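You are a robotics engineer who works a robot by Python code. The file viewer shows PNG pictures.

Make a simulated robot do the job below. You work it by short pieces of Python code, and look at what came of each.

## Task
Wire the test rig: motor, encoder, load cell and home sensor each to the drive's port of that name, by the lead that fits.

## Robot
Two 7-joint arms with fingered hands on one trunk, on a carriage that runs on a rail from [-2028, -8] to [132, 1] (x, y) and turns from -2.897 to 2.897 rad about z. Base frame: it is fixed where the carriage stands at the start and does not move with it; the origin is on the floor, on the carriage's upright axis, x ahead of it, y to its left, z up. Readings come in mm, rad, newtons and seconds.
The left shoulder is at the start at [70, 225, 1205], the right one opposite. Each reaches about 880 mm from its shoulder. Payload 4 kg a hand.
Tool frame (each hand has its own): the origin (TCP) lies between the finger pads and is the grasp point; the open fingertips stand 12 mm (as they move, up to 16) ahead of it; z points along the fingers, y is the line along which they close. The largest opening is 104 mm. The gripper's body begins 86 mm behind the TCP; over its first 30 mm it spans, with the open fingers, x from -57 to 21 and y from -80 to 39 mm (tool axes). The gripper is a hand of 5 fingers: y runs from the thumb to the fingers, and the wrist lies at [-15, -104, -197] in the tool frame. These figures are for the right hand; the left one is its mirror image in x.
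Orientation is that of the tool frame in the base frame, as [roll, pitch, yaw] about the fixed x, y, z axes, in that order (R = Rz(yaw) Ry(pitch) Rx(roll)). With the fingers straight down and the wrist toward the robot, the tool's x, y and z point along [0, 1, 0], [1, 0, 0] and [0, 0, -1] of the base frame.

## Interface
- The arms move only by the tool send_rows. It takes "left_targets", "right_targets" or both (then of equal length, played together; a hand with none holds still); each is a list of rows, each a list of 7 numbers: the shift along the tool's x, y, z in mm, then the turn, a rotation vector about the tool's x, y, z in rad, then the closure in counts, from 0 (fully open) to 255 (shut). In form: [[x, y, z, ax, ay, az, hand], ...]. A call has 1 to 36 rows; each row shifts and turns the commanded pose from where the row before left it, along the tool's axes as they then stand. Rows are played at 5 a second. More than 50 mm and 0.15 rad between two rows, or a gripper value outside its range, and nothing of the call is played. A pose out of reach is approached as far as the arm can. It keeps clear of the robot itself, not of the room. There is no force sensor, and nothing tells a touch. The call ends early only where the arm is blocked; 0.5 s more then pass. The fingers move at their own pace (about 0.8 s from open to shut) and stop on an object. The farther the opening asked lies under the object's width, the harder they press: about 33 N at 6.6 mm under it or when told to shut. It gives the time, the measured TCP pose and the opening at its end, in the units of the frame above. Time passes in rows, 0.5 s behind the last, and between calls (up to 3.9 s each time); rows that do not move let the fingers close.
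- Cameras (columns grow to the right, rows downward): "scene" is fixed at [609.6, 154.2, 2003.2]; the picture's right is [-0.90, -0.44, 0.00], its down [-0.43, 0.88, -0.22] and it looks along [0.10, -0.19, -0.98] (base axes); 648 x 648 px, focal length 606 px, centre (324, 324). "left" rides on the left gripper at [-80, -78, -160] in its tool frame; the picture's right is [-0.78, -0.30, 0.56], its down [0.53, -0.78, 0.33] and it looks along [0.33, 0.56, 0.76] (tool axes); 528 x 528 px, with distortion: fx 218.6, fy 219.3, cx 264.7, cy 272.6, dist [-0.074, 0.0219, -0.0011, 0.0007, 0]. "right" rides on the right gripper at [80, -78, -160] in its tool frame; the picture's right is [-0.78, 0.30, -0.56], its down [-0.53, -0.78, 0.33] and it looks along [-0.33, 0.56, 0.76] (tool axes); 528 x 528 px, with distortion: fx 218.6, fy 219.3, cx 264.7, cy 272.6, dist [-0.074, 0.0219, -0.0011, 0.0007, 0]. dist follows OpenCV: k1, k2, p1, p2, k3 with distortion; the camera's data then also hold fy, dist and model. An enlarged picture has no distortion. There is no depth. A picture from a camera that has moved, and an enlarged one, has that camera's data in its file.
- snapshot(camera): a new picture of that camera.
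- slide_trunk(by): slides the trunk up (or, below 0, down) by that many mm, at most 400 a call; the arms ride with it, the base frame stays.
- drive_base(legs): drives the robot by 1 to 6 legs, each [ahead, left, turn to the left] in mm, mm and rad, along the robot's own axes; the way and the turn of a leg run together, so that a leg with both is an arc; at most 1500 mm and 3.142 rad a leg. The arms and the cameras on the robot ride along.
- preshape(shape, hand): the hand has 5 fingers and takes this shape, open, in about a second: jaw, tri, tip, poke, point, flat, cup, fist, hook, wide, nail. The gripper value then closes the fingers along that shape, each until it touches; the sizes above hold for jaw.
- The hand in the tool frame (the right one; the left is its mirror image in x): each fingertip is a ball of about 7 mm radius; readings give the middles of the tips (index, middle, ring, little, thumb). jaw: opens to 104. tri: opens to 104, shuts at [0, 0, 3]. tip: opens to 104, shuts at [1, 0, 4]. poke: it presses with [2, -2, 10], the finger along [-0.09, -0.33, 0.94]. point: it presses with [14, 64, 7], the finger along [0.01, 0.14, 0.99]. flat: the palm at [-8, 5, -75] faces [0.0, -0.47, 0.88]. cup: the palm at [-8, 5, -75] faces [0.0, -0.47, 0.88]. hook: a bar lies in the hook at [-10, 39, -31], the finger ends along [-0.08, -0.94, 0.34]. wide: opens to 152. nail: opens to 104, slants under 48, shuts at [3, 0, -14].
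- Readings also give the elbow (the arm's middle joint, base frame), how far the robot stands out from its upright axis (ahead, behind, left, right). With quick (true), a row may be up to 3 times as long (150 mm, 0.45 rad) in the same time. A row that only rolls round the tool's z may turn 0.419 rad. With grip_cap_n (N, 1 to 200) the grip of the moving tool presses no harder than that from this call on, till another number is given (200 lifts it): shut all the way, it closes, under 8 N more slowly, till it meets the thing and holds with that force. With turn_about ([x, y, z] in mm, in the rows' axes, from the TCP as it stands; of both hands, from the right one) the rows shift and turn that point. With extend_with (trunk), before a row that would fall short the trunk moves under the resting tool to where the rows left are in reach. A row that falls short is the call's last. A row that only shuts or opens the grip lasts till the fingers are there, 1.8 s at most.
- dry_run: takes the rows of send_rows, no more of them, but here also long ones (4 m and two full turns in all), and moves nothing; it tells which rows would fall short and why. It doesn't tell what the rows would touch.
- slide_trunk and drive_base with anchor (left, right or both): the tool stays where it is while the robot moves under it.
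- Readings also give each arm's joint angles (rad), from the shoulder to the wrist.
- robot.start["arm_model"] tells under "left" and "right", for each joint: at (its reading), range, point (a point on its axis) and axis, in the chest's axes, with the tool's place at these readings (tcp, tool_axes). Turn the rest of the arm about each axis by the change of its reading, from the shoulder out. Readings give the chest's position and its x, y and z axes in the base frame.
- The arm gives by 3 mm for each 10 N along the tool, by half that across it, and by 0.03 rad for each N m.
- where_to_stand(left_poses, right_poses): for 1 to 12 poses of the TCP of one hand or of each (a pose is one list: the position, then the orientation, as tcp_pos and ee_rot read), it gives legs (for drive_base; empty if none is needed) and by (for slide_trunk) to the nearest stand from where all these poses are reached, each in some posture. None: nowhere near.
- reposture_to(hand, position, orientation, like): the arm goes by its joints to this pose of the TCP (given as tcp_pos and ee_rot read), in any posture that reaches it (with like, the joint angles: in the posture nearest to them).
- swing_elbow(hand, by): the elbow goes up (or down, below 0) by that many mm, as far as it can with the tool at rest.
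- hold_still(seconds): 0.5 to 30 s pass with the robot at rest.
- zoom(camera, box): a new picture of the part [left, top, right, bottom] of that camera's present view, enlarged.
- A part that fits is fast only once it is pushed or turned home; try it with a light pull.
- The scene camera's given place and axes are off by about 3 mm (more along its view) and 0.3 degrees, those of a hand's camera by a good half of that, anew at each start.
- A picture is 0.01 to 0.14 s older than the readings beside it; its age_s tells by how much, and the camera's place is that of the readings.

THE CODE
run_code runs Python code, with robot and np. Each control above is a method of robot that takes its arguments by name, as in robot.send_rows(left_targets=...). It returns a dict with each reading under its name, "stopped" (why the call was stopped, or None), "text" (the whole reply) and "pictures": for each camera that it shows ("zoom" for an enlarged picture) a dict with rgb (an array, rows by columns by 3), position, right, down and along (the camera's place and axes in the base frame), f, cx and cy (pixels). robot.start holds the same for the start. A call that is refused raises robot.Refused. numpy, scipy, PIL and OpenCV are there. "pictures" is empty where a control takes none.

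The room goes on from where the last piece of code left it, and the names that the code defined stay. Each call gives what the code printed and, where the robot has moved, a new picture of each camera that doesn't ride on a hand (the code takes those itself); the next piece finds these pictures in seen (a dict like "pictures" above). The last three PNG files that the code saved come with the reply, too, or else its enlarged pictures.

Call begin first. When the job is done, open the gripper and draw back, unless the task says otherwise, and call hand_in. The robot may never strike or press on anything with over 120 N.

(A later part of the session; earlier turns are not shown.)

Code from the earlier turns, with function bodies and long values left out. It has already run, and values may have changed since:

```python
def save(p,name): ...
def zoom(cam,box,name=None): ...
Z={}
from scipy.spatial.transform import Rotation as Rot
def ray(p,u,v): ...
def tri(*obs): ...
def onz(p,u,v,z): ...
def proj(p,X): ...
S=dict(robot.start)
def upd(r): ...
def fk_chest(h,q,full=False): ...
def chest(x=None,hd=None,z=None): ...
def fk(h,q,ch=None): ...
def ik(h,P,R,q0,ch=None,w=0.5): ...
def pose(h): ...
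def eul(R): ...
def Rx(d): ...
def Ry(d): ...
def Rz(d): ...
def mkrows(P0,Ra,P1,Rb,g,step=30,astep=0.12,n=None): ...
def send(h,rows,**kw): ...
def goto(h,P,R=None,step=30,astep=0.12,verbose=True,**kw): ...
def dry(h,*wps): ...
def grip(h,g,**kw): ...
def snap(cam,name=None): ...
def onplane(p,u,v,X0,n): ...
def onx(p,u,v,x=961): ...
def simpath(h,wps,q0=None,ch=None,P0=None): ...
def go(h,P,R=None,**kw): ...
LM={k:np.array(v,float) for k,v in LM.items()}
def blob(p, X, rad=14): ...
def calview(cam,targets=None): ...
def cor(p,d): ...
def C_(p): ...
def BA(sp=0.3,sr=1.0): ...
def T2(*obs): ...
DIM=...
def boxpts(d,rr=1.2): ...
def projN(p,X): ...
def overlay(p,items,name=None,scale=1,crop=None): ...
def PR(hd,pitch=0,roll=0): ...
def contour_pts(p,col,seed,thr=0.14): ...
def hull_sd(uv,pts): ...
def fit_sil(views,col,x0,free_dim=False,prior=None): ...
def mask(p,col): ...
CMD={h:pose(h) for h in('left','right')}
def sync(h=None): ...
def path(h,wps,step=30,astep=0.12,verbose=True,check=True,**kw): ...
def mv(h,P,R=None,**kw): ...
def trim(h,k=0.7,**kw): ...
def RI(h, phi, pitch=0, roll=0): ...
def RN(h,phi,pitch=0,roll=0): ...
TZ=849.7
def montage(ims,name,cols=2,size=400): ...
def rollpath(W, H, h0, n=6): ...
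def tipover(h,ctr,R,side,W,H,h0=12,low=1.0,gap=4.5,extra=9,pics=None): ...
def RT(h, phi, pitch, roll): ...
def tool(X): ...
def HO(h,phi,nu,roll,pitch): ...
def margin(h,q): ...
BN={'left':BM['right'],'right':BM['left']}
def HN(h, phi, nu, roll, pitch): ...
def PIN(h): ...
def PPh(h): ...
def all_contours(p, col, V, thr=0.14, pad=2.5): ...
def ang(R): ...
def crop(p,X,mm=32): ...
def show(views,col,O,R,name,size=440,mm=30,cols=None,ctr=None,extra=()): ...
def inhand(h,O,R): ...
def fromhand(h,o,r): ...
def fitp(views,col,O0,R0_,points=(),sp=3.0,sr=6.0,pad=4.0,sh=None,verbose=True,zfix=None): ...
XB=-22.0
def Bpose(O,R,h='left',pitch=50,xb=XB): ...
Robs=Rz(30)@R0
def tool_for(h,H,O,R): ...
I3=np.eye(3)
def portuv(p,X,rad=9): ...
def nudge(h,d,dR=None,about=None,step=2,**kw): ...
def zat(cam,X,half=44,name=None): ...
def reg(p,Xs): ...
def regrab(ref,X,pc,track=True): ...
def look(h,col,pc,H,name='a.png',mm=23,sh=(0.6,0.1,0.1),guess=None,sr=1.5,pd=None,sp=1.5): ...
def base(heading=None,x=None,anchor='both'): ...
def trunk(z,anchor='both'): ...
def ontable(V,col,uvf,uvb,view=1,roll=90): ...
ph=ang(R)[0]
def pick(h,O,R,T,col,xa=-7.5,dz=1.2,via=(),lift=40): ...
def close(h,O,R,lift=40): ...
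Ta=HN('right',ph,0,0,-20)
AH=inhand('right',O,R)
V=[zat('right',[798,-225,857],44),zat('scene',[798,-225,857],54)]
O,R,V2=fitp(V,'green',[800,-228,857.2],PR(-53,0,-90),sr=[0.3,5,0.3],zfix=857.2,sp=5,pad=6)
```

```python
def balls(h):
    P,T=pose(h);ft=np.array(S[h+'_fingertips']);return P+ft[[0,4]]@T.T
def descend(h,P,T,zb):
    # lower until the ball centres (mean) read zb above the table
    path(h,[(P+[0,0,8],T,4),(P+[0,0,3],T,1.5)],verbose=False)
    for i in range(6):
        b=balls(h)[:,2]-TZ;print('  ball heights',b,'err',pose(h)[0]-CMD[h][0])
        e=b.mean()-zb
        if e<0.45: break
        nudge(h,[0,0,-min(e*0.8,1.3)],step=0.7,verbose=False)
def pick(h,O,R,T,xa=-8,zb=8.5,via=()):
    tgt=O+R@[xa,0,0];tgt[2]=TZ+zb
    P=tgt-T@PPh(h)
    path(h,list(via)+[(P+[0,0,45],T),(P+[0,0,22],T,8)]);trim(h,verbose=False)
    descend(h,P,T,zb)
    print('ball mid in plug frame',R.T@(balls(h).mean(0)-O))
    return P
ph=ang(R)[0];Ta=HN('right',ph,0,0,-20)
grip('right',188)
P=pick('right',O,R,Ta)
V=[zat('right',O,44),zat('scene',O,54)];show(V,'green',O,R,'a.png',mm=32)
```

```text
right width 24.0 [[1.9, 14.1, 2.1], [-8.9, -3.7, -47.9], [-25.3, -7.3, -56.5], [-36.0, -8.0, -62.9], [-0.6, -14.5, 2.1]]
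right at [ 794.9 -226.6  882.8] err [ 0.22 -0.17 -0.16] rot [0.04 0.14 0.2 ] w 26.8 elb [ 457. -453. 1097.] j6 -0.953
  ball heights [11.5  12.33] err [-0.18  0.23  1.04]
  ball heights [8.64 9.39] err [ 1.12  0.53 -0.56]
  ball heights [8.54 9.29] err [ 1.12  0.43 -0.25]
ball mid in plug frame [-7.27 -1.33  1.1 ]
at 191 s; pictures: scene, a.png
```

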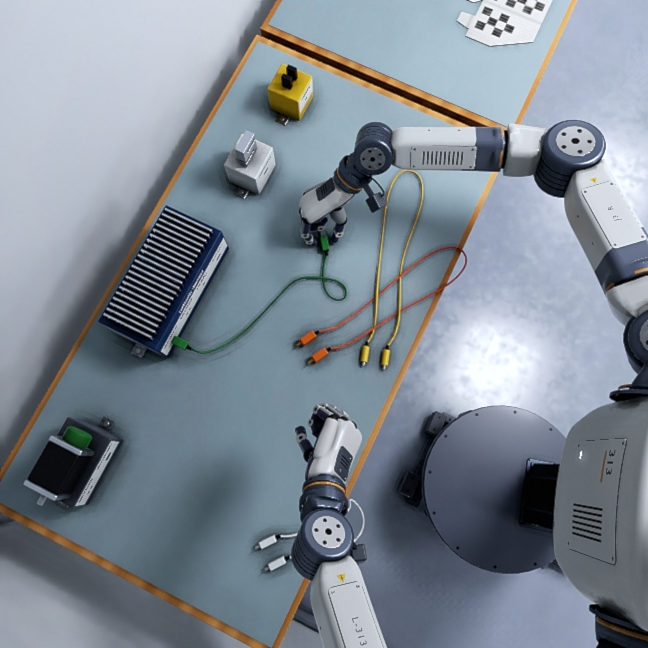

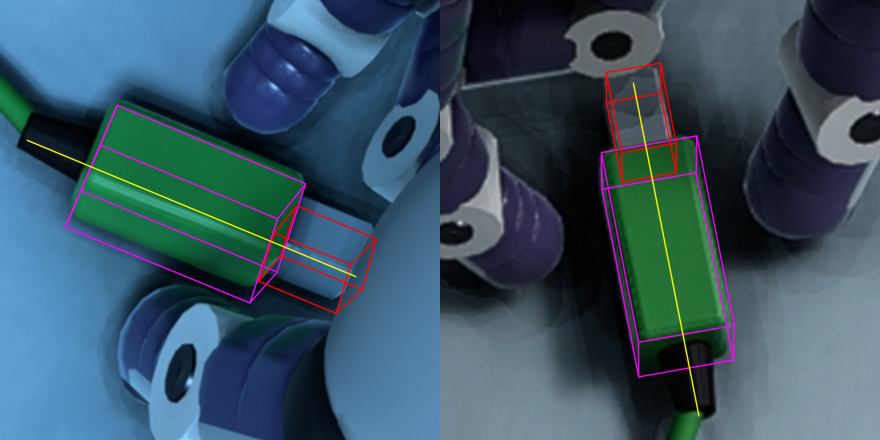

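```python
def close(h,O,R,cap=20,lift=10):
    grip(h,255,grip_cap_n=cap)
    send(h,[[0,0,0,0,0,0,255]]*2)
    H=inhand(h,O,R);ft=np.array(S[h+'_fingertips']);H[0][1]=(ft[0,1]+ft[4,1])/2
    nudge(h,[0,0,lift],step=3);print(S[h+'_fingertips']);return H
AH=close('right',O,R)
O,R=fromhand('right',*AH)
V=[zat('right',O,44),zat('scene',O,54)]
O,R,V2=fitp(V,'green',O,R,sh=[0.4,0.8],sp=1.2,sr=3);show(V2,'green',O,R,'a.png',mm=32);AH=inhand('right',O,R)
```

```text
right width 8.9 [[0.9, 11.8, 3.6], [-8.8, -4.1, -54.8], [-25.8, -6.9, -61.9], [-36.2, -7.5, -66.9], [0.3, -11.9, 2.7]]
right at [ 793.4 -226.6  871.3] err [-1.28 -0.17 -0.95] rot [-0.01  0.1   0.2 ] w 8.9 elb [ 460. -454. 1091.] j6 -0.937
[[0.9, 11.8, 3.6], [-8.8, -2.0, -58.2], [-24.9, -5.3, -64.4], [-37.6, -4.9, -71.1], [0.3, -11.9, 2.7]]
plug [ 798.77 -231.02  868.85] hd,pitch,roll [-51.37   2.39 -93.38] d [ 1.88  0.32  1.97 -3.21 -1.88 -2.51] shifts [ 0.19 -0.1  -0.52  0.22] sd [0.41 0.37 0.75 0.64 0.43 1.03]
at 195 s; pictures: scene, a.png
```

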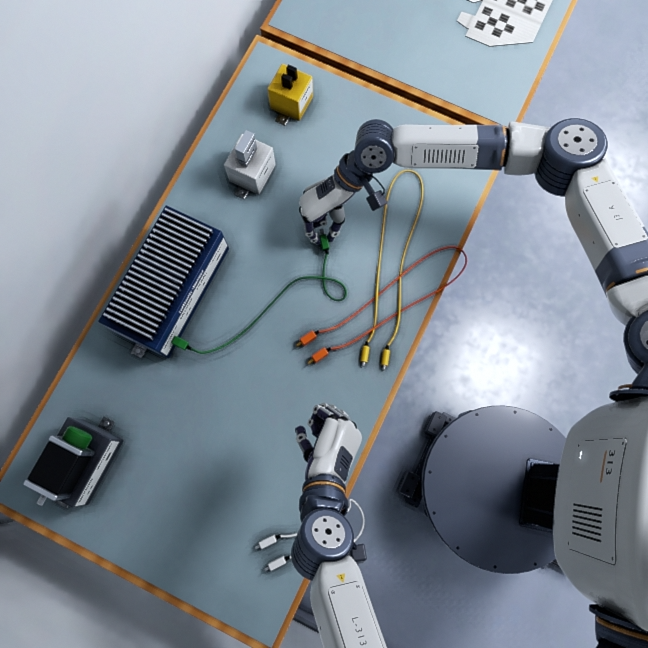

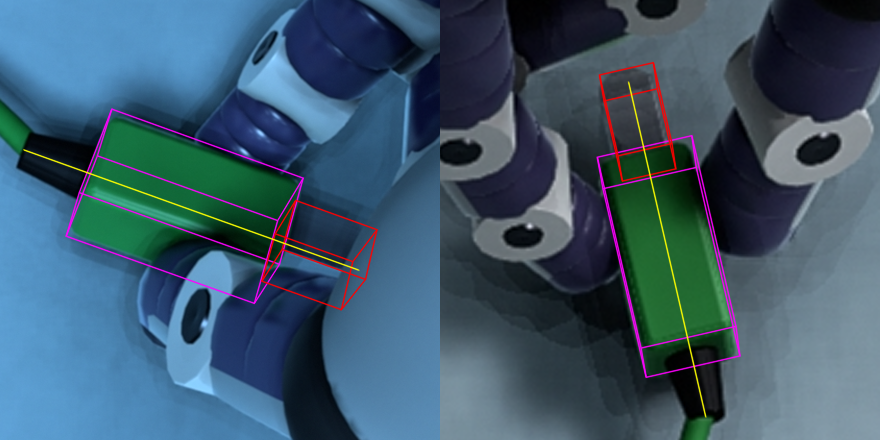

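```python
Oh=np.array([770,-130,975.]);Rhh=PR(-45,0,-90+15)
Pa,Ta=tool_for('right',AH,Oh,Rhh)
P0,T0=CMD['right']
wa=[(P0+[0,10,60],T0,12),(Pa,Ta,15)]
print(simpath('right',[w[:2] for w in wa]))
Pb,Tb=Bpose(Oh,Rhh);print(Tb,'A z',Ta[:,2])
wb=[(Pb-Tb[:,2]*110+[0,30,30],Tb),(Pb-Tb[:,2]*45,Tb,12)]
s=simpath('left',[w[:2] for w in wb]+[(Pb,Tb)]);print(s,margin('left',s['q']))
```

```text
{'err': np.float64(0.0), 'elb_ymax': -457, 'elb_zmin': 1102, 'wr_ymax': -299, 'elb': array([ 442.2 , -469.47, 1103.78]), 'q': array([ 1.06,  1.22, -1.06,  1.63,  2.06, -0.74, -0.34])}
[[ 0.98 -0.18  0.1 ]
 [ 0.07 -0.18 -0.98]
 [ 0.2   0.97 -0.17]] A z [-0.06  0.48 -0.87]
{'err': np.float64(25.9), 'elb_ymax': 451, 'elb_zmin': 1039, 'wr_ymax': 283, 'elb': array([ 440.05,  170.74, 1039.27]), 'q': array([ 1.19, -0.38, -1.88,  0.12,  0.64,  1.44,  0.89])} [1.78 0.02 0.69 0.09 2.22 0.57 2.11]
at 195 s; pictures: none, as the robot has not moved
```

```python
AH=(AH[0],AH[1]@Rx(180))
Rhh=PR(-45,0,78)
Pa,Ta=tool_for('right',AH,Oh,Rhh)
wa=[(P0+[0,10,60],T0,12),(Pa,Ta,15)]
s=simpath('right',[w[:2] for w in wa]);print(s,margin('right',s['q']))
Pb,Tb=Bpose(Oh,Rhh);print(Tb,'A z',Ta[:,2])
wb=[(Pb-Tb[:,2]*110+[0,30,30],Tb),(Pb-Tb[:,2]*45,Tb,12)]
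s=simpath('left',[w[:2] for w in wb]+[(Pb,Tb)]);print(s,margin('left',s['q']),wb[0][0])
```

```text
{'err': np.float64(0.0), 'elb_ymax': -416, 'elb_zmin': 1102, 'wr_ymax': -243, 'elb': array([ 503.66, -415.89, 1123.06]), 'q': array([ 1.34,  1.01, -1.2 ,  1.42,  1.81, -1.25,  0.01])} [1.62 1.41 1.36 1.09 1.06 0.76 2.99]
[[-0.08 -0.15  0.99]
 [-0.98 -0.15 -0.1 ]
 [ 0.16 -0.98 -0.13]] A z [-0.36  0.18 -0.92]
{'err': np.float64(0.0), 'elb_ymax': 389, 'elb_zmin': 1233, 'wr_ymax': 200, 'elb': array([ 456.01,  175.95, 1232.95]), 'q': array([ 1.84, -0.38, -2.03,  1.27,  1.1 , -0.87, -1.4 ])} [1.13 0.02 0.54 1.23 1.76 1.14 1.6 ] [ 642.62  -74.43 1020.3 ]
at 195 s; pictures: none, as the robot has not moved
```

```python
Oh=np.array([770,-70,975.])
Pa,Ta=tool_for('right',AH,Oh,Rhh)
path('right',[(P0+[0,10,60],T0,12),(Pa,Ta,15)])
base(0)
O,R=fromhand('right',*AH);print(O,ang(R))
Pb,Tb=Bpose(O,R)
wb=[(Pb-Tb[:,2]*110+[0,30,30],Tb),(Pb-Tb[:,2]*45,Tb,12)]
s=simpath('left',[w[:2] for w in wb]+[(Pb,Tb)]);print(s,margin('left',s['q']),wb[0][0],S['right_width'])
```

```text
right at [763.3 -65.2 977. ] err [-1.25  0.78 -0.92] rot [-0.14 -0.22  0.29] w 9.3 elb [ 524. -386. 1124.] j6 -1.206
base [120.0, 0.7, 0.009] chest [119.9, -0.5, 1165.6] elbows [365.5, 462.0, 1340.3] [502.2, -355.0, 1124.1] tcp [648.4, 111.0, 1038.7] [764.7, -63.6, 976.0]
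[770.15 -67.62 973.09] [-45.     0.09  78.07]
{'err': np.float64(0.0), 'elb_ymax': 424, 'elb_zmin': 1336, 'wr_ymax': 209, 'elb': array([ 478.5 ,  168.67, 1335.72]), 'q': array([ 2.15, -0.13, -2.44,  1.7 , -2.15,  0.66,  2.27])} [0.82 0.27 0.13 0.81 0.71 1.34 0.73] [ 642.75  -12.05 1018.14] 8.0
at 202 s; pictures: scene
```

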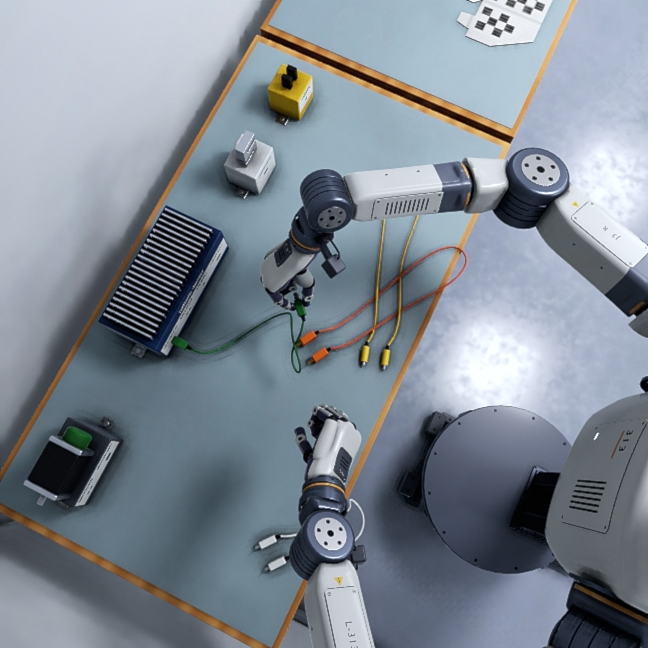

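```python
path('left',[([630,40,1040],HN('left',-35,0,35,48))])
r=upd(robot.swing_elbow(hand='left',by=-150));sync('left');print(S['left_elbow'],S['left_joint angles'])
s=simpath('left',[w[:2] for w in wb]+[(Pb,Tb)]);print(s,margin('left',s['q']))
path('left',wb[:1])
save(snap('left'),'l.png');Z['t']=zat('scene',O+[0,40,-30],70,'a.png')
```

```text
left at [ 630.4   41.5 1040.2] err [0.4 1.5 0.2] rot [ 0.14 -0.11 -0.1 ] w 31.8 elb [ 376.  308. 1433.] j6 0.127
[435.3, 422.7, 1287.8] [2.053, 0.672, -1.932, 2.142, -1.681, 0.757, 2.023]
{'err': np.float64(0.0), 'elb_ymax': 393, 'elb_zmin': 1269, 'wr_ymax': 91, 'elb': array([ 512.85,  236.05, 1268.68]), 'q': array([ 1.91,  0.08, -2.15,  1.7 , -2.23,  0.94,  2.  ])} [1.06 0.48 0.42 0.81 0.63 1.07 1.  ]
left at [ 642.7  -13.  1016.3] err [-0.05 -0.95 -1.84] rot [-0.03 -0.31 -0.15] w 31.8 elb [ 491.  285. 1313.] j6 1.162
at 209 s; pictures: scene, l.png, a.png
```

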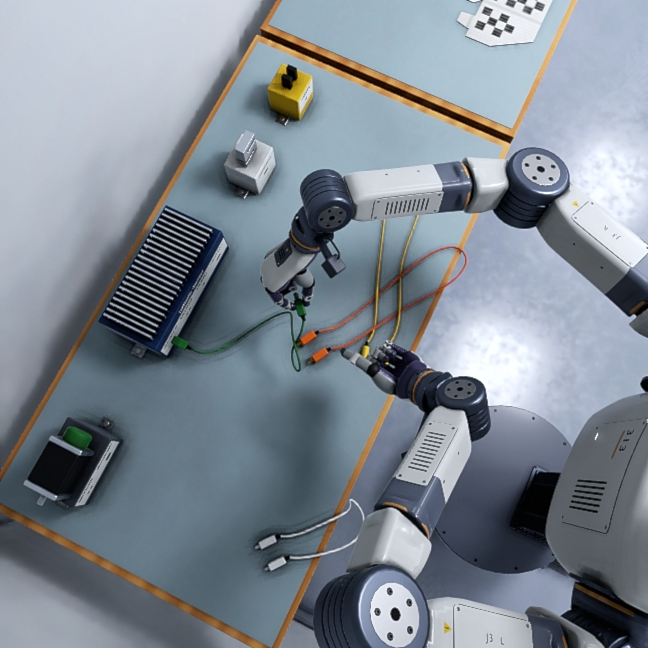

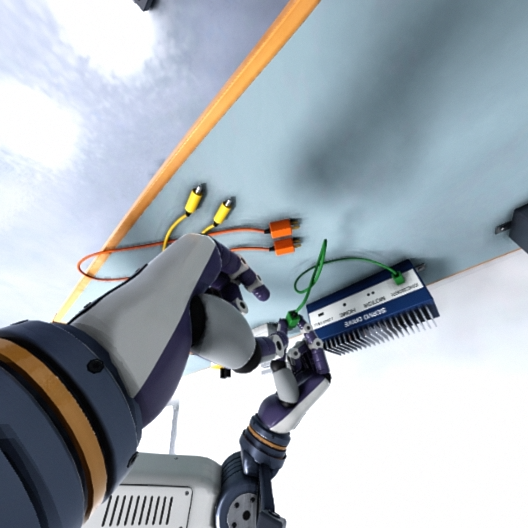

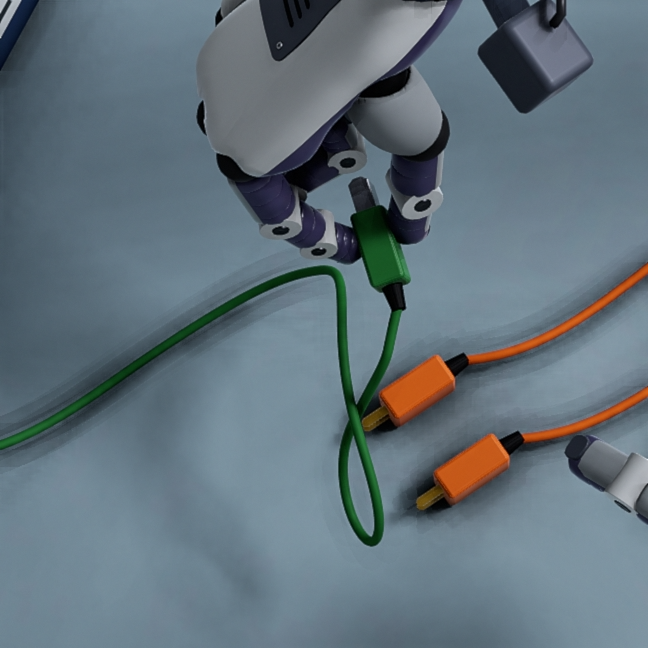

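```python
path('left',[(Pb-Tb[:,2]*35,Tb,12)]);trim('left')
O,R=fromhand('right',*AH)
V=[zat('left',O,44),zat('scene',O,54),zat('right',O,44)]
O,R,V2=fitp(V,'green',O,R,sh=[0.5,1,0.6],sp=1.5,sr=3)
show(V2,'green',O,R,'a.png',mm=32)
```

```text
left at [716.1 -50.5 977. ] err [-0.64 -1.17 -1.26] rot [-0.07 -0.2   0.  ] w 31.8 elb [ 515.  254. 1257.] j6 1.072
left at [717.4 -50.1 978.3] err [ 0.66 -0.77  0.04] rot [-0.08 -0.25  0.01] w 31.8 elb [ 514.  254. 1257.] j6 1.068
plug [768.25 -67.01 973.45] hd,pitch,roll [-46.83   2.05  81.26] d [-1.41  0.21 -0.64  3.15 -2.15  1.6 ] shifts [ 0.19 -0.48  0.25 -1.23 -0.24 -0.02] sd [0.46 0.4  0.48 0.64 0.42 0.5 ]
at 212 s; pictures: scene, a.png
```

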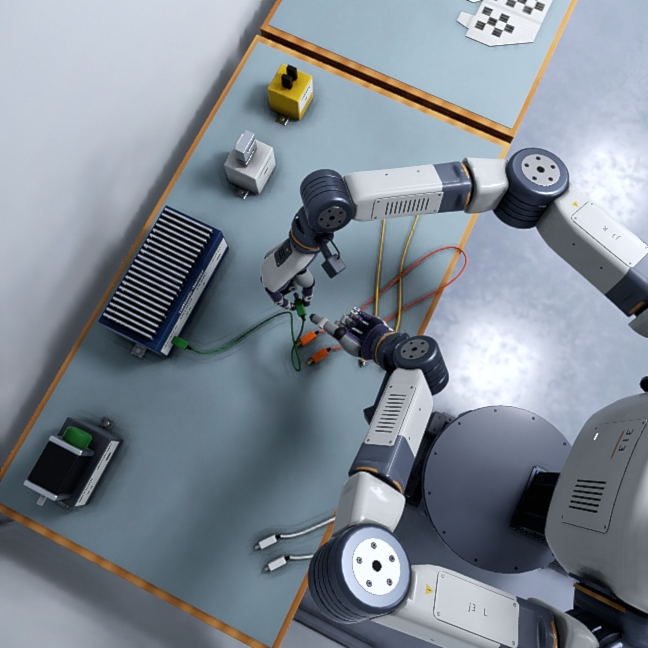

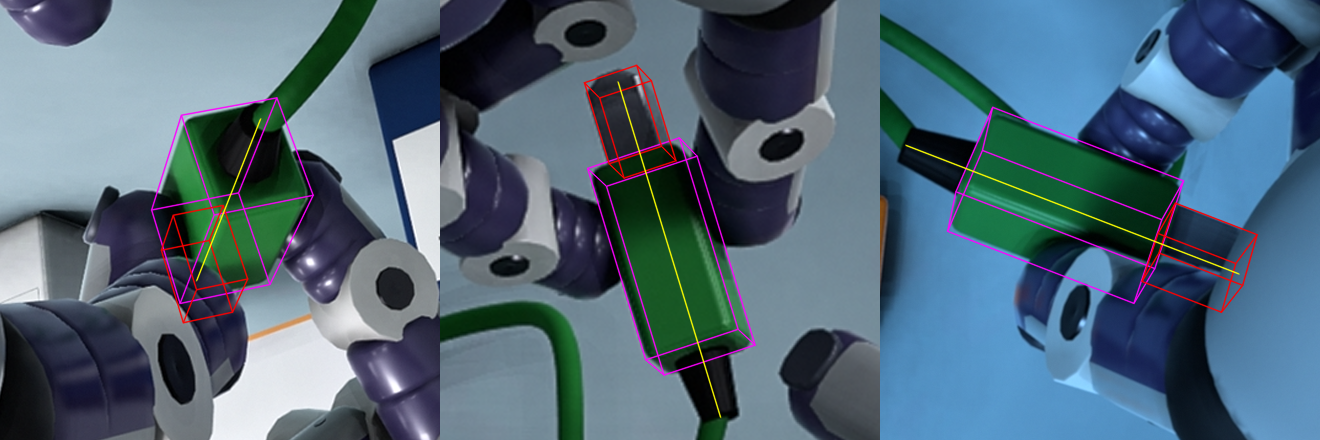

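```python
def b_in(O,R,h='left',xb=XB,pitch=50):
    Pb,Tb=Bpose(O,R,h,pitch,xb)
    path(h,[(Pb-Tb[:,2]*14,Tb,7),(Pb,Tb,3)])
    for i in range(3):
        e=R.T@(balls(h).mean(0)-O)-[xb,0,0];print(' ball mid err (plug frame)',e)
        if abs(e[2])<0.5 and abs(e[0])<0.9 and abs(e[1])<1.2: break
        nudge(h,-0.8*R@e,step=1,verbose=False)
b_in(O,R)
V=[zat('left',O,44),zat('scene',O,54),zat('right',O,44)]
O,R,V2=fitp(V,'green',O,R,sh=[0.5,1,0.6],sp=1,sr=1.5)
print(R.T@(balls('left')-O).T)
show(V2,'green',O,R,'a.png',mm=32)
```

```text
left at [749.8 -51.1 972.3] err [-0.02  0.45 -0.74] rot [-0.08  0.42 -0.07] w 31.8 elb [ 519.  260. 1233.] j6 1.045
 ball mid err (plug frame) [ 0.47 -0.6   0.21]
plug [768.03 -67.41 974.14] hd,pitch,roll [-46.65   3.4   81.19] d [-0.22 -0.4   0.68 -0.06 -0.03  1.36] shifts [-0.05 -0.21  0.1  -1.11  0.05 -0.2 ] sd [0.44 0.4  0.57 0.89 0.62 1.05]
[[-22.11 -21.33]
 [-23.78  22.41]
 [ -0.27  -0.35]]
at 214 s; pictures: scene, a.png
```

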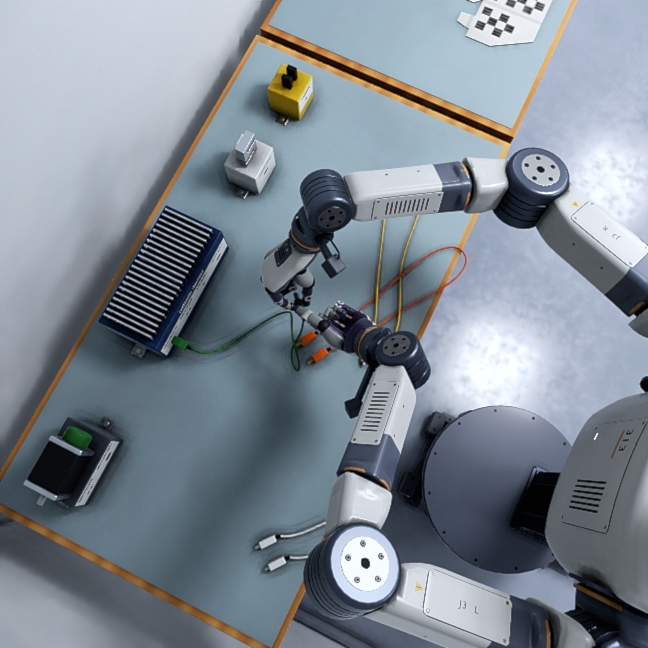

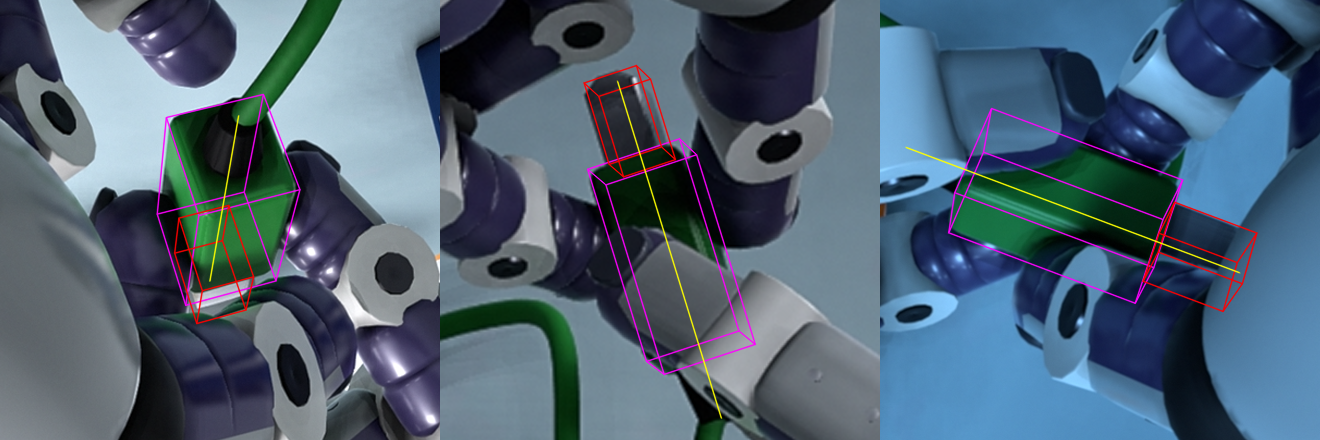

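```python
def handover(O,R,col,b='left',a='right',g1=212):
    grip(b,g1,grip_cap_n=200);grip(b,255)
    H=inhand(b,O,R)
    grip(a,175)
    ft=np.array(S[b+'_fingertips']);print('B tips',ft[[0,4]],S[b+'_width'])
    c=H[0]+H[1]@[XB,0,0];H[0][1]+=(ft[0,1]+ft[4,1])/2-c[1]
    P,T=CMD[a]
    path(a,[(P-T[:,2]*25,T,6),(P-T[:,2]*65,T,15)])
    O,R=fromhand(b,*H)
    V=[zat(b,O,44),zat('scene',O,54),zat(a,O,44)]
    O,R,V2=fitp(V,col,O,R,sh=[0.4,1,0.8],sp=1.5,sr=3)
    show(V2,col,O,R,'a.png',mm=30)
    H=inhand(b,O,R);print('in hand',H[0],ang(Ry(-50)@BN[b]@H[1]));return H
BH=handover(O,R,'green')
```

```text
left width 16.9 [[-1.6, 12.4, 2.7], [8.8, -4.3, -52.6], [24.0, -7.5, -60.7], [35.2, -7.9, -66.1], [-0.1, -13.9, 2.1]]
left width 14.2 [[-0.7, 12.3, 2.9], [8.0, -2.4, -57.4], [24.7, -4.9, -65.6], [36.7, -5.0, -70.1], [-1.8, -11.7, 1.1]]
right width 32.2 [[0.5, 24.5, 3.3], [-7.7, -4.1, -48.6], [-25.1, -7.9, -57.4], [-35.9, -9.1, -62.7], [0.7, -24.7, 3.4]]
B tips [[ -0.7  12.3   2.9]
 [ -1.8 -11.7   1.1]] 14.2
right at [ 786.4  -75.6 1037.2] err [-1.68 -0.42  1.67] rot [ 0.07 -0.08  0.01] w 32.0 elb [ 516. -333. 1160.] j6 -1.365
plug [767.99 -67.68 972.74] hd,pitch,roll [-47.1    1.44  84.03] d [ 0.23 -0.25 -0.18  2.71 -0.09 -2.04] shifts [ 0.25 -0.1  -0.25 -0.78 -0.49  1.03] sd [0.49 0.44 0.63 0.52 0.33 1.06]
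in hand [14.58 -0.14 20.18] [-0.38  0.17  2.92]
at 220 s; pictures: scene, a.png
```

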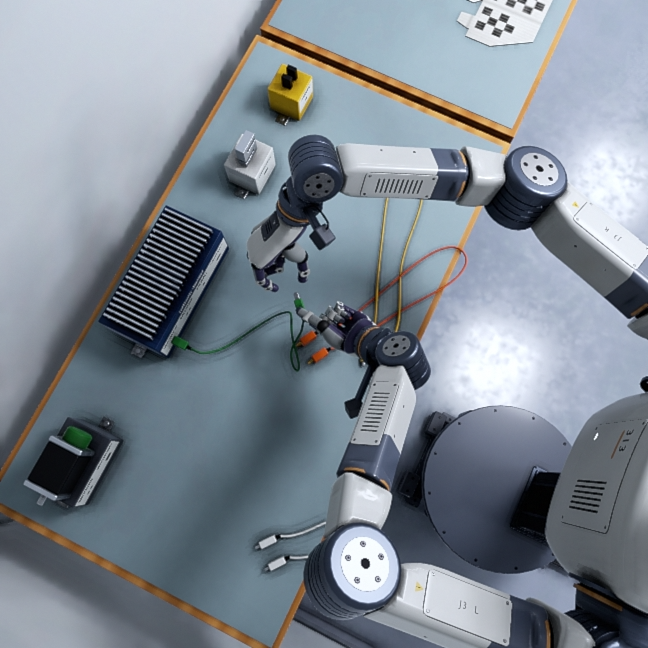

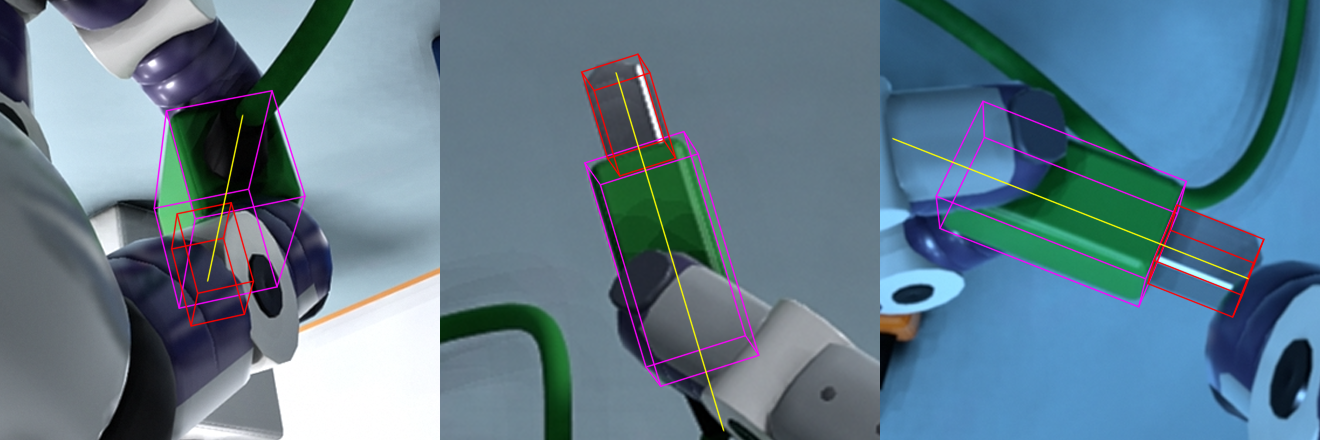

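```python
port=LM['m_enc'].copy()
path('right',[([790,-170,1040],Robs)])
wps=[tool_for('left',BH,[790,10,985],PR(-25,0,45)),tool_for('left',BH,[840,130,975],PR(-5,0,5)),tool_for('left',BH,[895,250,945],I3),tool_for('left',BH,port+[-40,0,12],I3)+(15,)]
s=simpath('left',[w[:2] for w in wps]);print(s,margin('left',s['q']))
path('left',wps[:2],step=20,astep=0.08);print(S['left_joint angles'])
Z['t']=zat('scene',[830,80,900],100,'a.png')
```

```text
right at [ 790.2 -171.4 1040.8] err [ 0.2 -1.4  0.8] rot [ 0.19 -0.33 -0.02] w 32.0 elb [ 460. -433. 1169.] j6 -1.157
{'err': np.float64(0.0), 'elb_ymax': 464, 'elb_zmin': 1074, 'wr_ymax': 433, 'elb': array([ 431.38,  444.98, 1073.77]), 'q': array([ 1.16,  0.75, -1.17,  0.9 , -0.94,  0.77,  0.93])} [1.81 1.15 1.4  0.86 1.92 1.23 2.07]
left at [813.6 132.2 977.6] err [-1.64  0.41  0.73] rot [-0.27  0.16  0.1 ] w 14.2 elb [ 443.  453. 1142.] j6 0.494
[1.482, 0.782, -1.58, 1.562, -1.52, 0.494, 1.878]
at 226 s; pictures: scene, a.png
```

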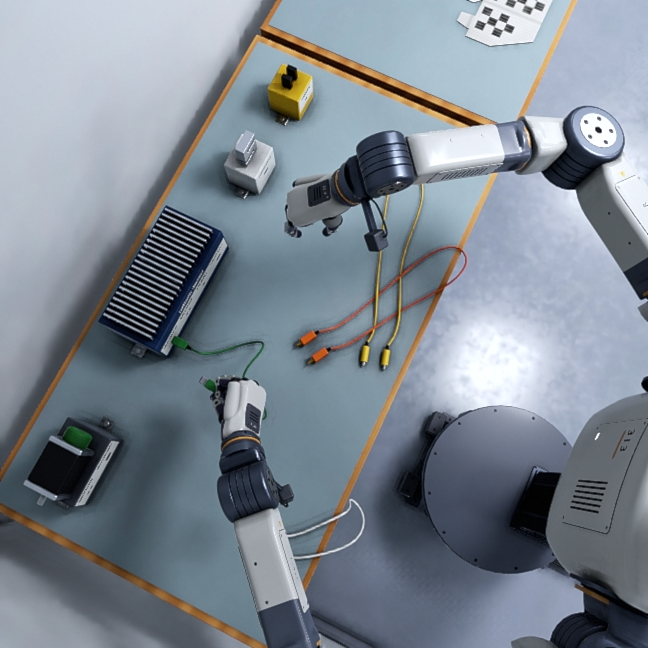

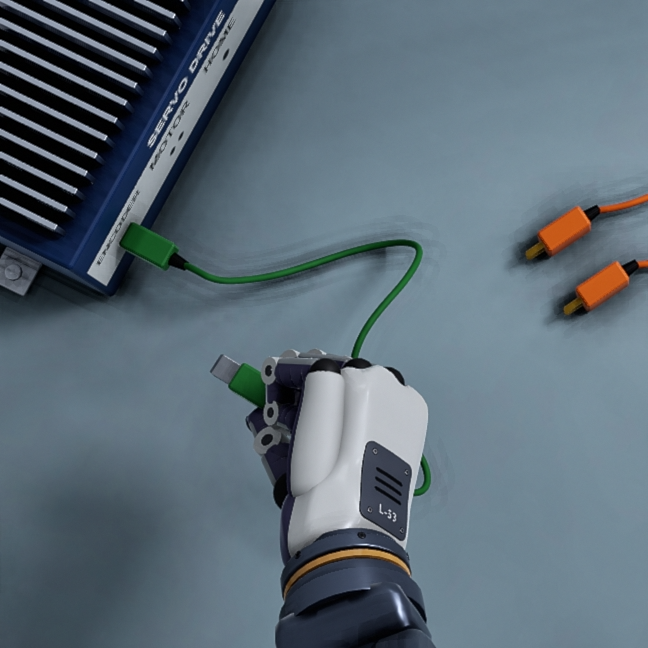

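```python
path('left',wps[2:3],step=20,astep=0.08)
path('left',wps[3:]+[tool_for('left',BH,port+[-27,0,0],I3)+(6,)],step=20,astep=0.08);trim('left');print(S['left_joint angles'])
path('right',[([830,60,1000],Robs),([835,65,965],Robs,12)])
O,R=fromhand('left',*BH)
REF=[reg(zat('scene',O,54),[port]),reg(zat('right',O,44),[port])]
O,R,V2=look('left','green',port,BH,mm=28)
save(snap('right'),'r.png')
```

```text
left at [869.7 250.1 946.4] err [-0.48  0.31 -0.49] rot [0.18 0.23 0.  ] w 14.2 elb [ 424.  463. 1099.] j6 0.607
left at [903.2 322.  892.2] err [-1.13 -0.32  0.57] rot [0.18 0.23 0.06] w 14.2 elb [ 445.  430. 1063.] j6 0.808
left at [904.3 323.3 891.8] err [-0.03  0.98  0.17] rot [-0.32  0.03 -0.09] w 14.2 elb [ 444.  427. 1064.] j6 0.813
[1.183, 0.686, -1.159, 0.778, -0.923, 0.813, 0.881]
right at [834.3  64.7 965.9] err [-0.7 -0.3  0.9] rot [ 0.1  -0.18  0.32] w 32.0 elb [ 531. -232. 1133.] j6 -1.061
 reg scene [ 0.13 -0.06] mm; area mm2 37.2
 reg right [-0.07  0.33] mm; area mm2 82.4
 drift px [-0.01  0.  ] score 1.0
plug [931.3  323.56 889.32] hd,pitch,roll [ 1.41  0.6  -1.95] d [ 2.17  0.18 -0.78 -1.73 -0.67  1.47] shifts [ 0.08 -0.1  -0.01  0.02  0.02  0.01] sd [0.14 0.17 0.23 0.87 0.48 0.73]
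tip-port [-12.36   1.33  -0.29] face gap 24.86 in hand [15.4  -0.36 22.34]
at 233 s; pictures: scene, a.png, r.png
```

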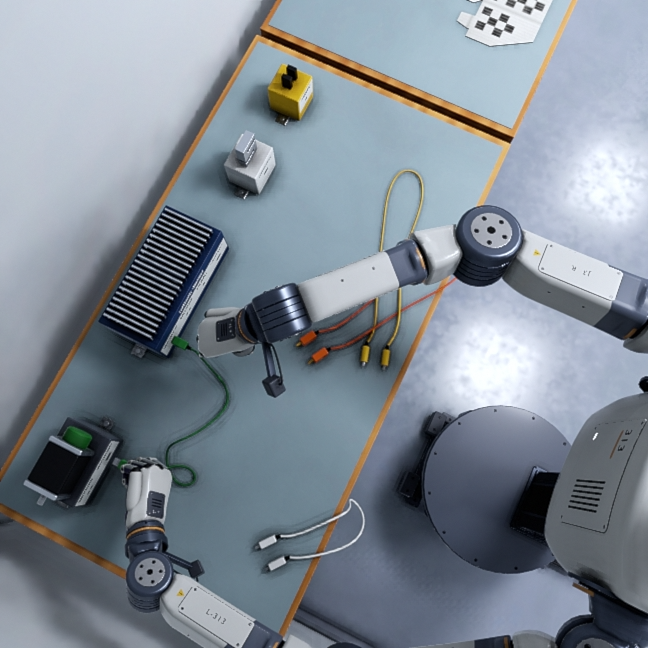

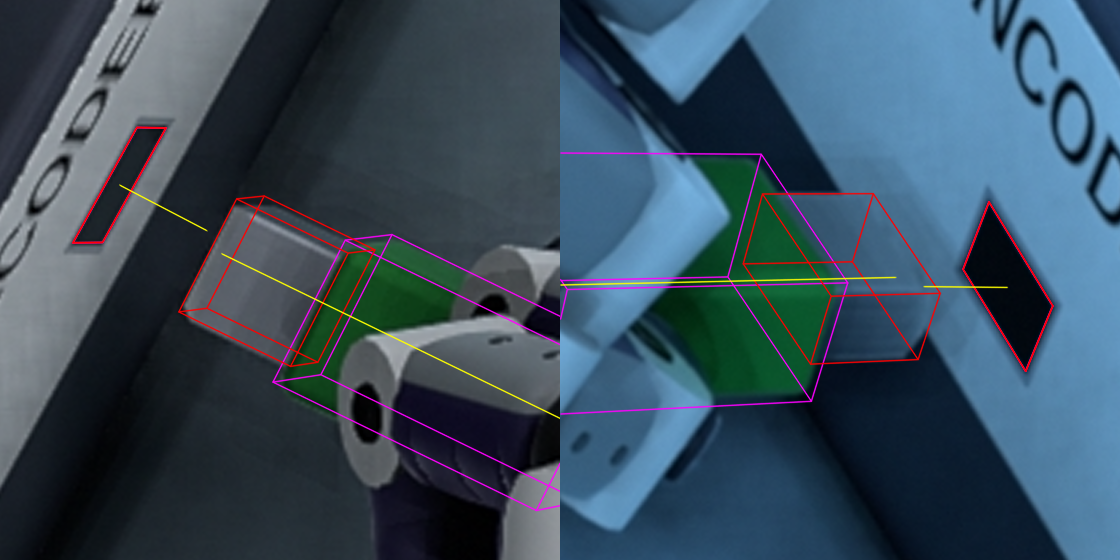

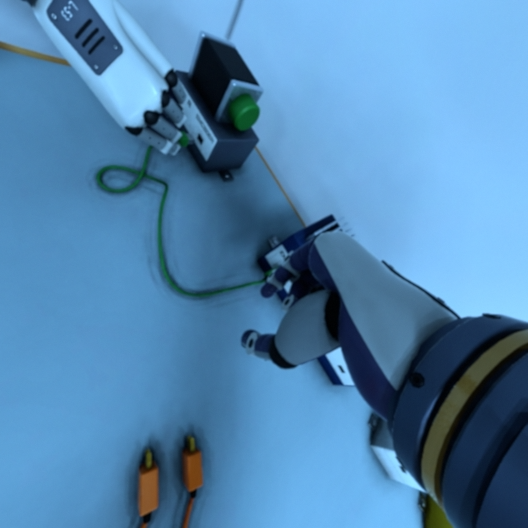

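```python
def align(h,O,R,col,pc,gap,kr=0.7,bias=(0,0,0)):
    tip=O+R@[DIM[col]['tl'],0,0]
    dR=Rot.from_rotvec(-kr*Rot.from_matrix(R).as_rotvec()).as_matrix()
    d=pc+[-gap,0,0]+np.array(bias)-tip
    return nudge(h,d,dR,tip,step=1.5)
BH=inhand('left',O,R)
align('left',O,R,'green',port,3,bias=(0,0.2,0))
O,R,V2=look('left','green',port,BH)
```

```text
left at [914.5 321.2 892.1] err [ 0.81 -0.61 -0.08] rot [-0.13 -0.22  0.03] w 14.1 elb [ 459.  412. 1067.] j6 0.862
 drift px [-0.91 -1.96] score 0.987
plug [940.68 322.39 889.49] hd,pitch,roll [ 1.51  0.42 -0.98] d [-0.81  1.18  0.16 -0.46  0.02  0.99] shifts [-1.29 -0.66 -0.07 -0.   -0.07  0.05] sd [0.15 0.16 0.23 0.84 0.45 0.72]
tip-port [-2.98  0.18 -0.15] face gap 15.47 in hand [15.01 -1.52 21.59]
at 235 s; pictures: scene, a.png
```

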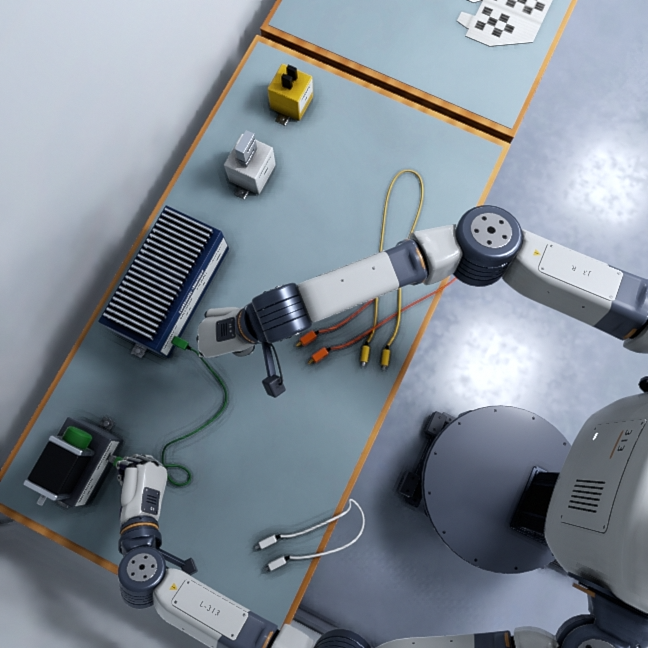

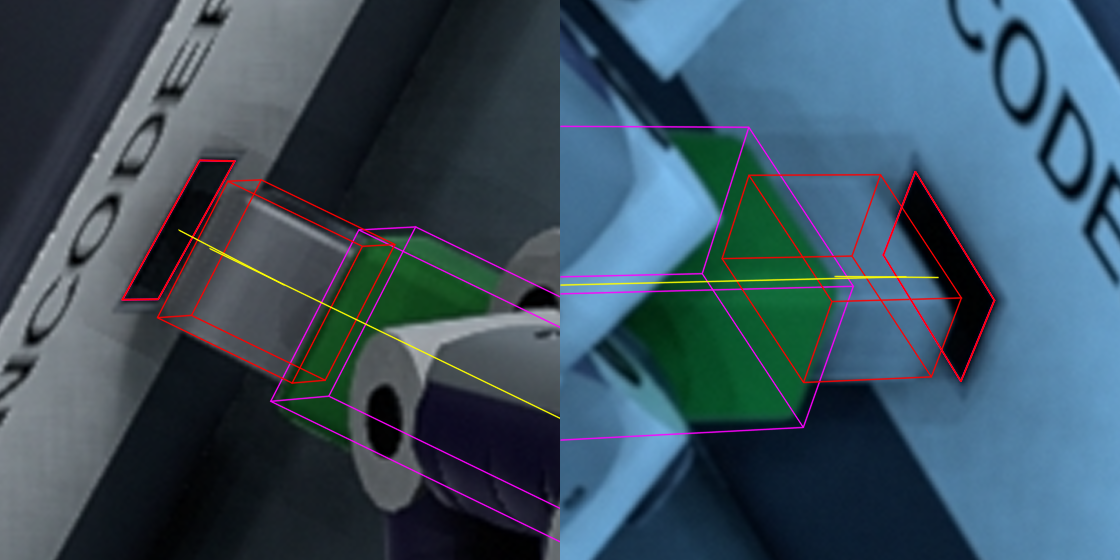

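```python
BH=inhand('left',O,R)
nudge('left',[1.5,-0.2,0.2],step=1,verbose=False)
nudge('left',[7,0,0],step=1)
O,R,V2=look('left','green',port,BH);print(S['left_fingertips'][0],S['left_fingertips'][4])
```

```text
left at [922.5 321.2 892.1] err [ 0.31 -0.41 -0.28] rot [-0.21 -0.1  -0.  ] w 14.2 elb [ 469.  400. 1072.] j6 0.895
 drift px [-1.09 -1.68] score 0.972
plug [948.62 322.03 889.95] hd,pitch,roll [ 1.21 -0.1  -0.91] d [-0.06 -0.34  0.51  0.14  0.41 -0.26] shifts [-0.07 -0.71 -0.04 -0.04 -0.06 -0.01] sd [0.15 0.17 0.22 0.73 0.44 0.72]
tip-port [ 4.96 -0.24  0.19] face gap 7.54 in hand [15.35 -1.17 21.22]
[-0.7, 12.3, 2.9] [-1.8, -11.7, 1.1]
at 237 s; pictures: scene, a.png
```

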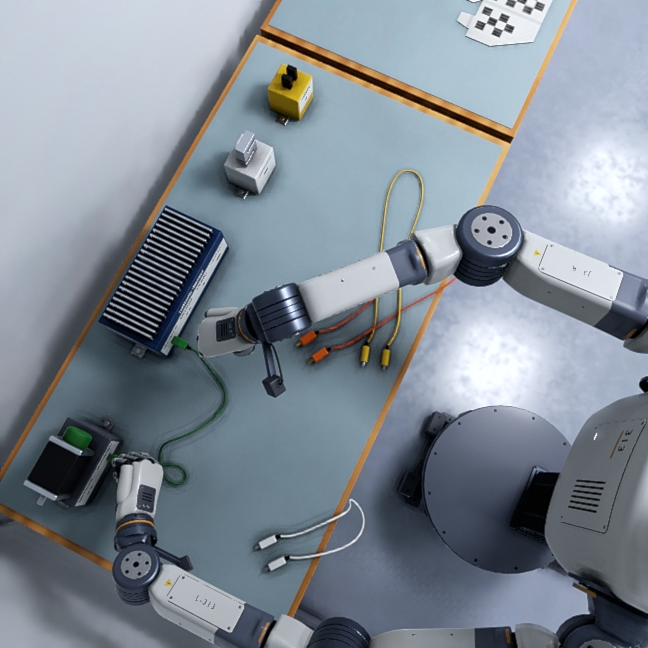

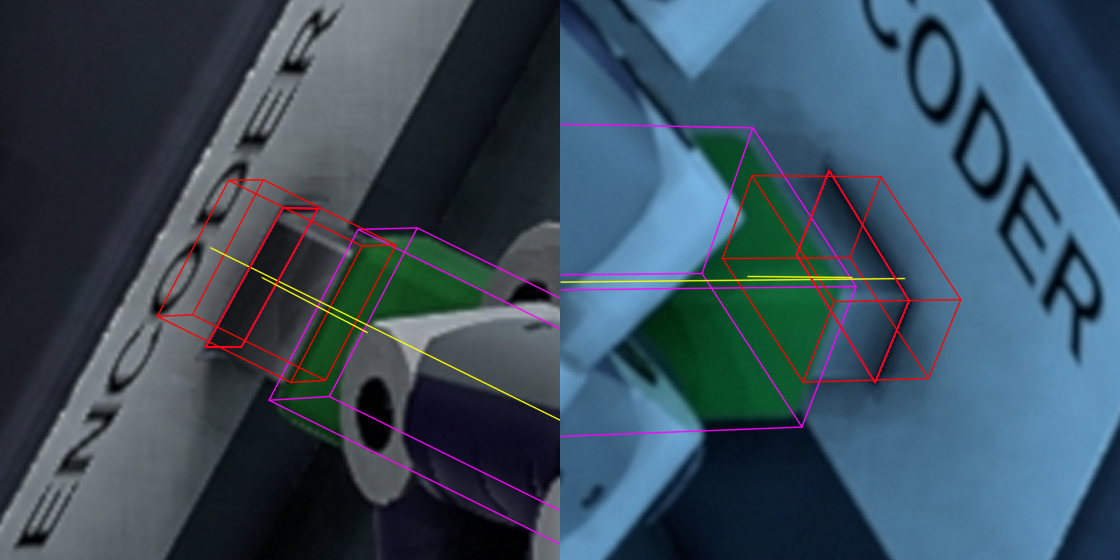

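```python
def seat(h,gap,maxlag=11,step=2.0,kz=-0.2):
    P0=pose(h)[0].copy();e0=P0-CMD[h][0]
    for i in range(14):
        P=pose(h)[0];lag=(CMD[h][0]-P+e0)[0];adv=P[0]-P0[0]
        print(' adv %.1f lag %.1f dy %.1f dz %.1f'%(adv,lag,P[1]-P0[1],P[2]-P0[2]),'w',S[h+'_width'])
        if (adv>gap+0.3 and lag>3.5) or lag>maxlag: break
        c=np.clip(-0.6*(P-P0),-1,1)
        nudge(h,[step,c[1],c[2]+(kz*step if lag>1 else 0)],step=1,verbose=False)
    return e0
e0=seat('left',7.5)
O,R,V2=look('left','green',port,BH,guess=(np.array([956,322.3,889.8]),R),sp=3)
```

```text
adv 0.0 lag 0.0 dy 0.0 dz 0.0 w 14.2
 adv 1.8 lag 0.2 dy 0.8 dz 1.0 w 14.3
 adv 3.0 lag 1.0 dy 1.6 dz -1.4 w 14.3
 adv 3.7 lag 2.3 dy 0.6 dz -1.1 w 14.1
 adv 5.5 lag 2.5 dy 0.3 dz 0.4 w 14.2
 adv 7.9 lag 2.1 dy 0.8 dz 0.0 w 14.2
 adv 7.4 lag 4.6 dy -0.1 dz 0.7 w 14.2
 adv 7.8 lag 6.2 dy -0.2 dz 0.4 w 14.3
 adv 9.5 lag 6.5 dy 1.3 dz 0.1 w 14.4
 drift px [3.65 6.57] score 0.665
plug [958.31 322.29 887.55] hd,pitch,roll [ 1.58  1.11 -0.58] d [ 2.31 -0.01 -2.25  0.33 -1.22  0.35] shifts [-0.51  0.19  0.01  0.05  0.03  0.03] sd [0.26 0.2  0.27 0.74 0.43 0.77]
tip-port [14.65  0.1  -1.94] face gap -2.15 in hand [13.66 -0.29 22.96]
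at 244 s; pictures: scene, a.png
```

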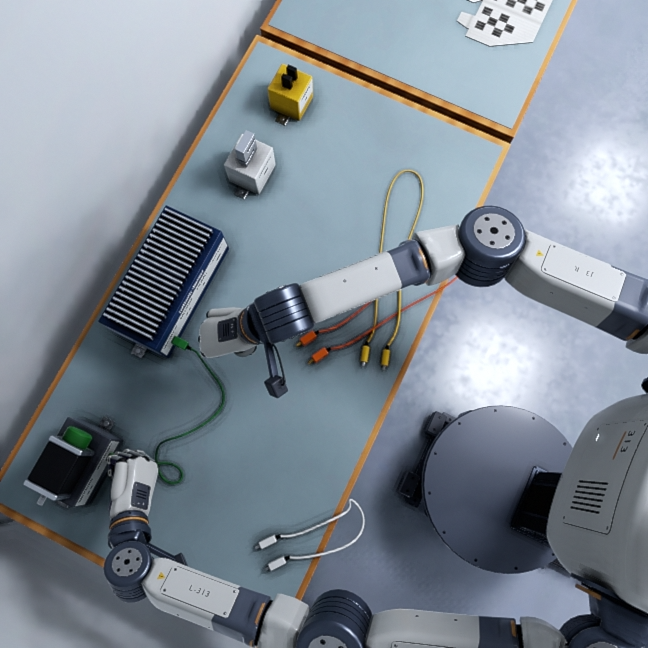

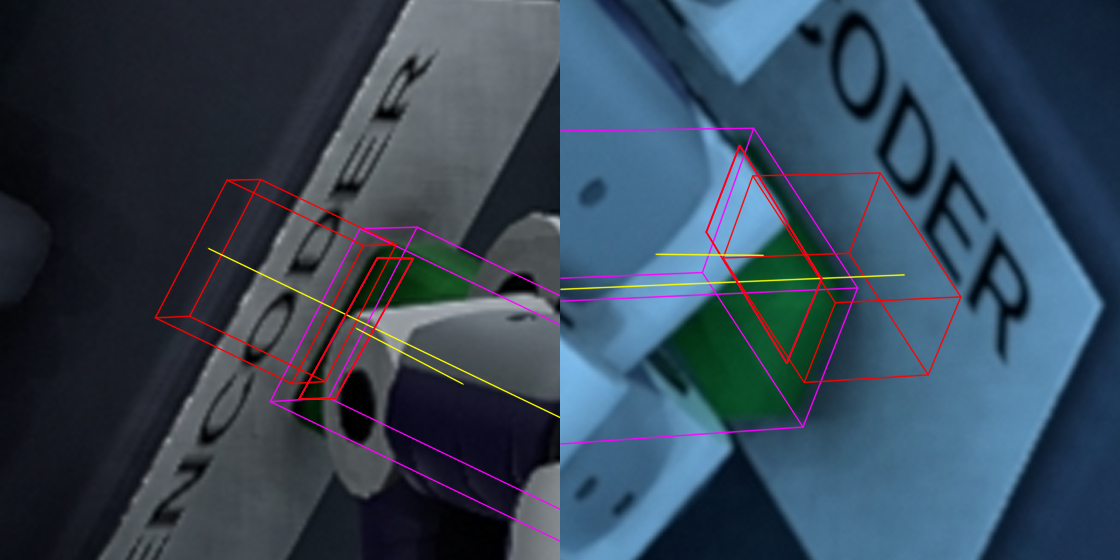

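```python
def pulltest(h,e0,pull=1.8):
    P0=pose(h)[0].copy()
    d=(P0-e0)-CMD[h][0];d[0]+=0.0
    nudge(h,d-[1.0,0,0],step=1,verbose=False);Pa=pose(h)[0].copy();print(' unloaded at',Pa,'err',Pa-CMD[h][0]-e0)
    d=(Pa-e0)-CMD[h][0]
    nudge(h,[d[0]-pull-0.5,d[1],d[2]],step=1,verbose=False);Pb=pose(h)[0].copy();print(' pulled: moved',Pb-Pa,'err',Pb-CMD[h][0]-e0)
    nudge(h,[pull,0,0],step=1,verbose=False)
def release(h,g=180):
    grip(h,g);P,T=CMD[h]
    path(h,[(P-T[:,2]*20+[0,0,6],T,5),(P-T[:,2]*60+[0,0,45],T,15)])
pulltest('left',e0)
release('left')
O,R,V2=look('left','green',port,BH,guess=(port+[-0.3,0,0],I3),sp=2,mm=34)
```

```text
unloaded at [930.4 322.7 891.8] err [-0.6  0.2 -0.4]
 pulled: moved [-0.2  0.1 -0.6] err [ 2.1  0.1 -0.6]
left width 32.9 [[-0.5, 22.7, 3.5], [8.4, -3.2, -50.3], [25.4, -6.1, -57.2], [35.5, -8.2, -62.9], [-0.1, -22.2, 2.5]]
left at [884.2 325.6 974.9] err [ 0.13  0.97 -1.24] rot [-0.13 -0.22  0.03] w 32.9 elb [ 426.  462. 1107.] j6 0.838
 drift px [-1.97 -3.79] score 0.845
plug [956.18 322.15 889.8 ] hd,pitch,roll [-0.18  0.46 -1.03] d [ 0.33 -0.39  0.06 -1.03 -0.45 -0.18] shifts [ 0.28 -0.05 -0.02 -0.01 -0.    0.02] sd [0.16 0.18 0.23 0.91 0.41 0.41]
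tip-port [12.53 -0.42  0.16] face gap -0.03 in hand [-18.15   0.23 110.03]
at 252 s; pictures: scene, a.png
```

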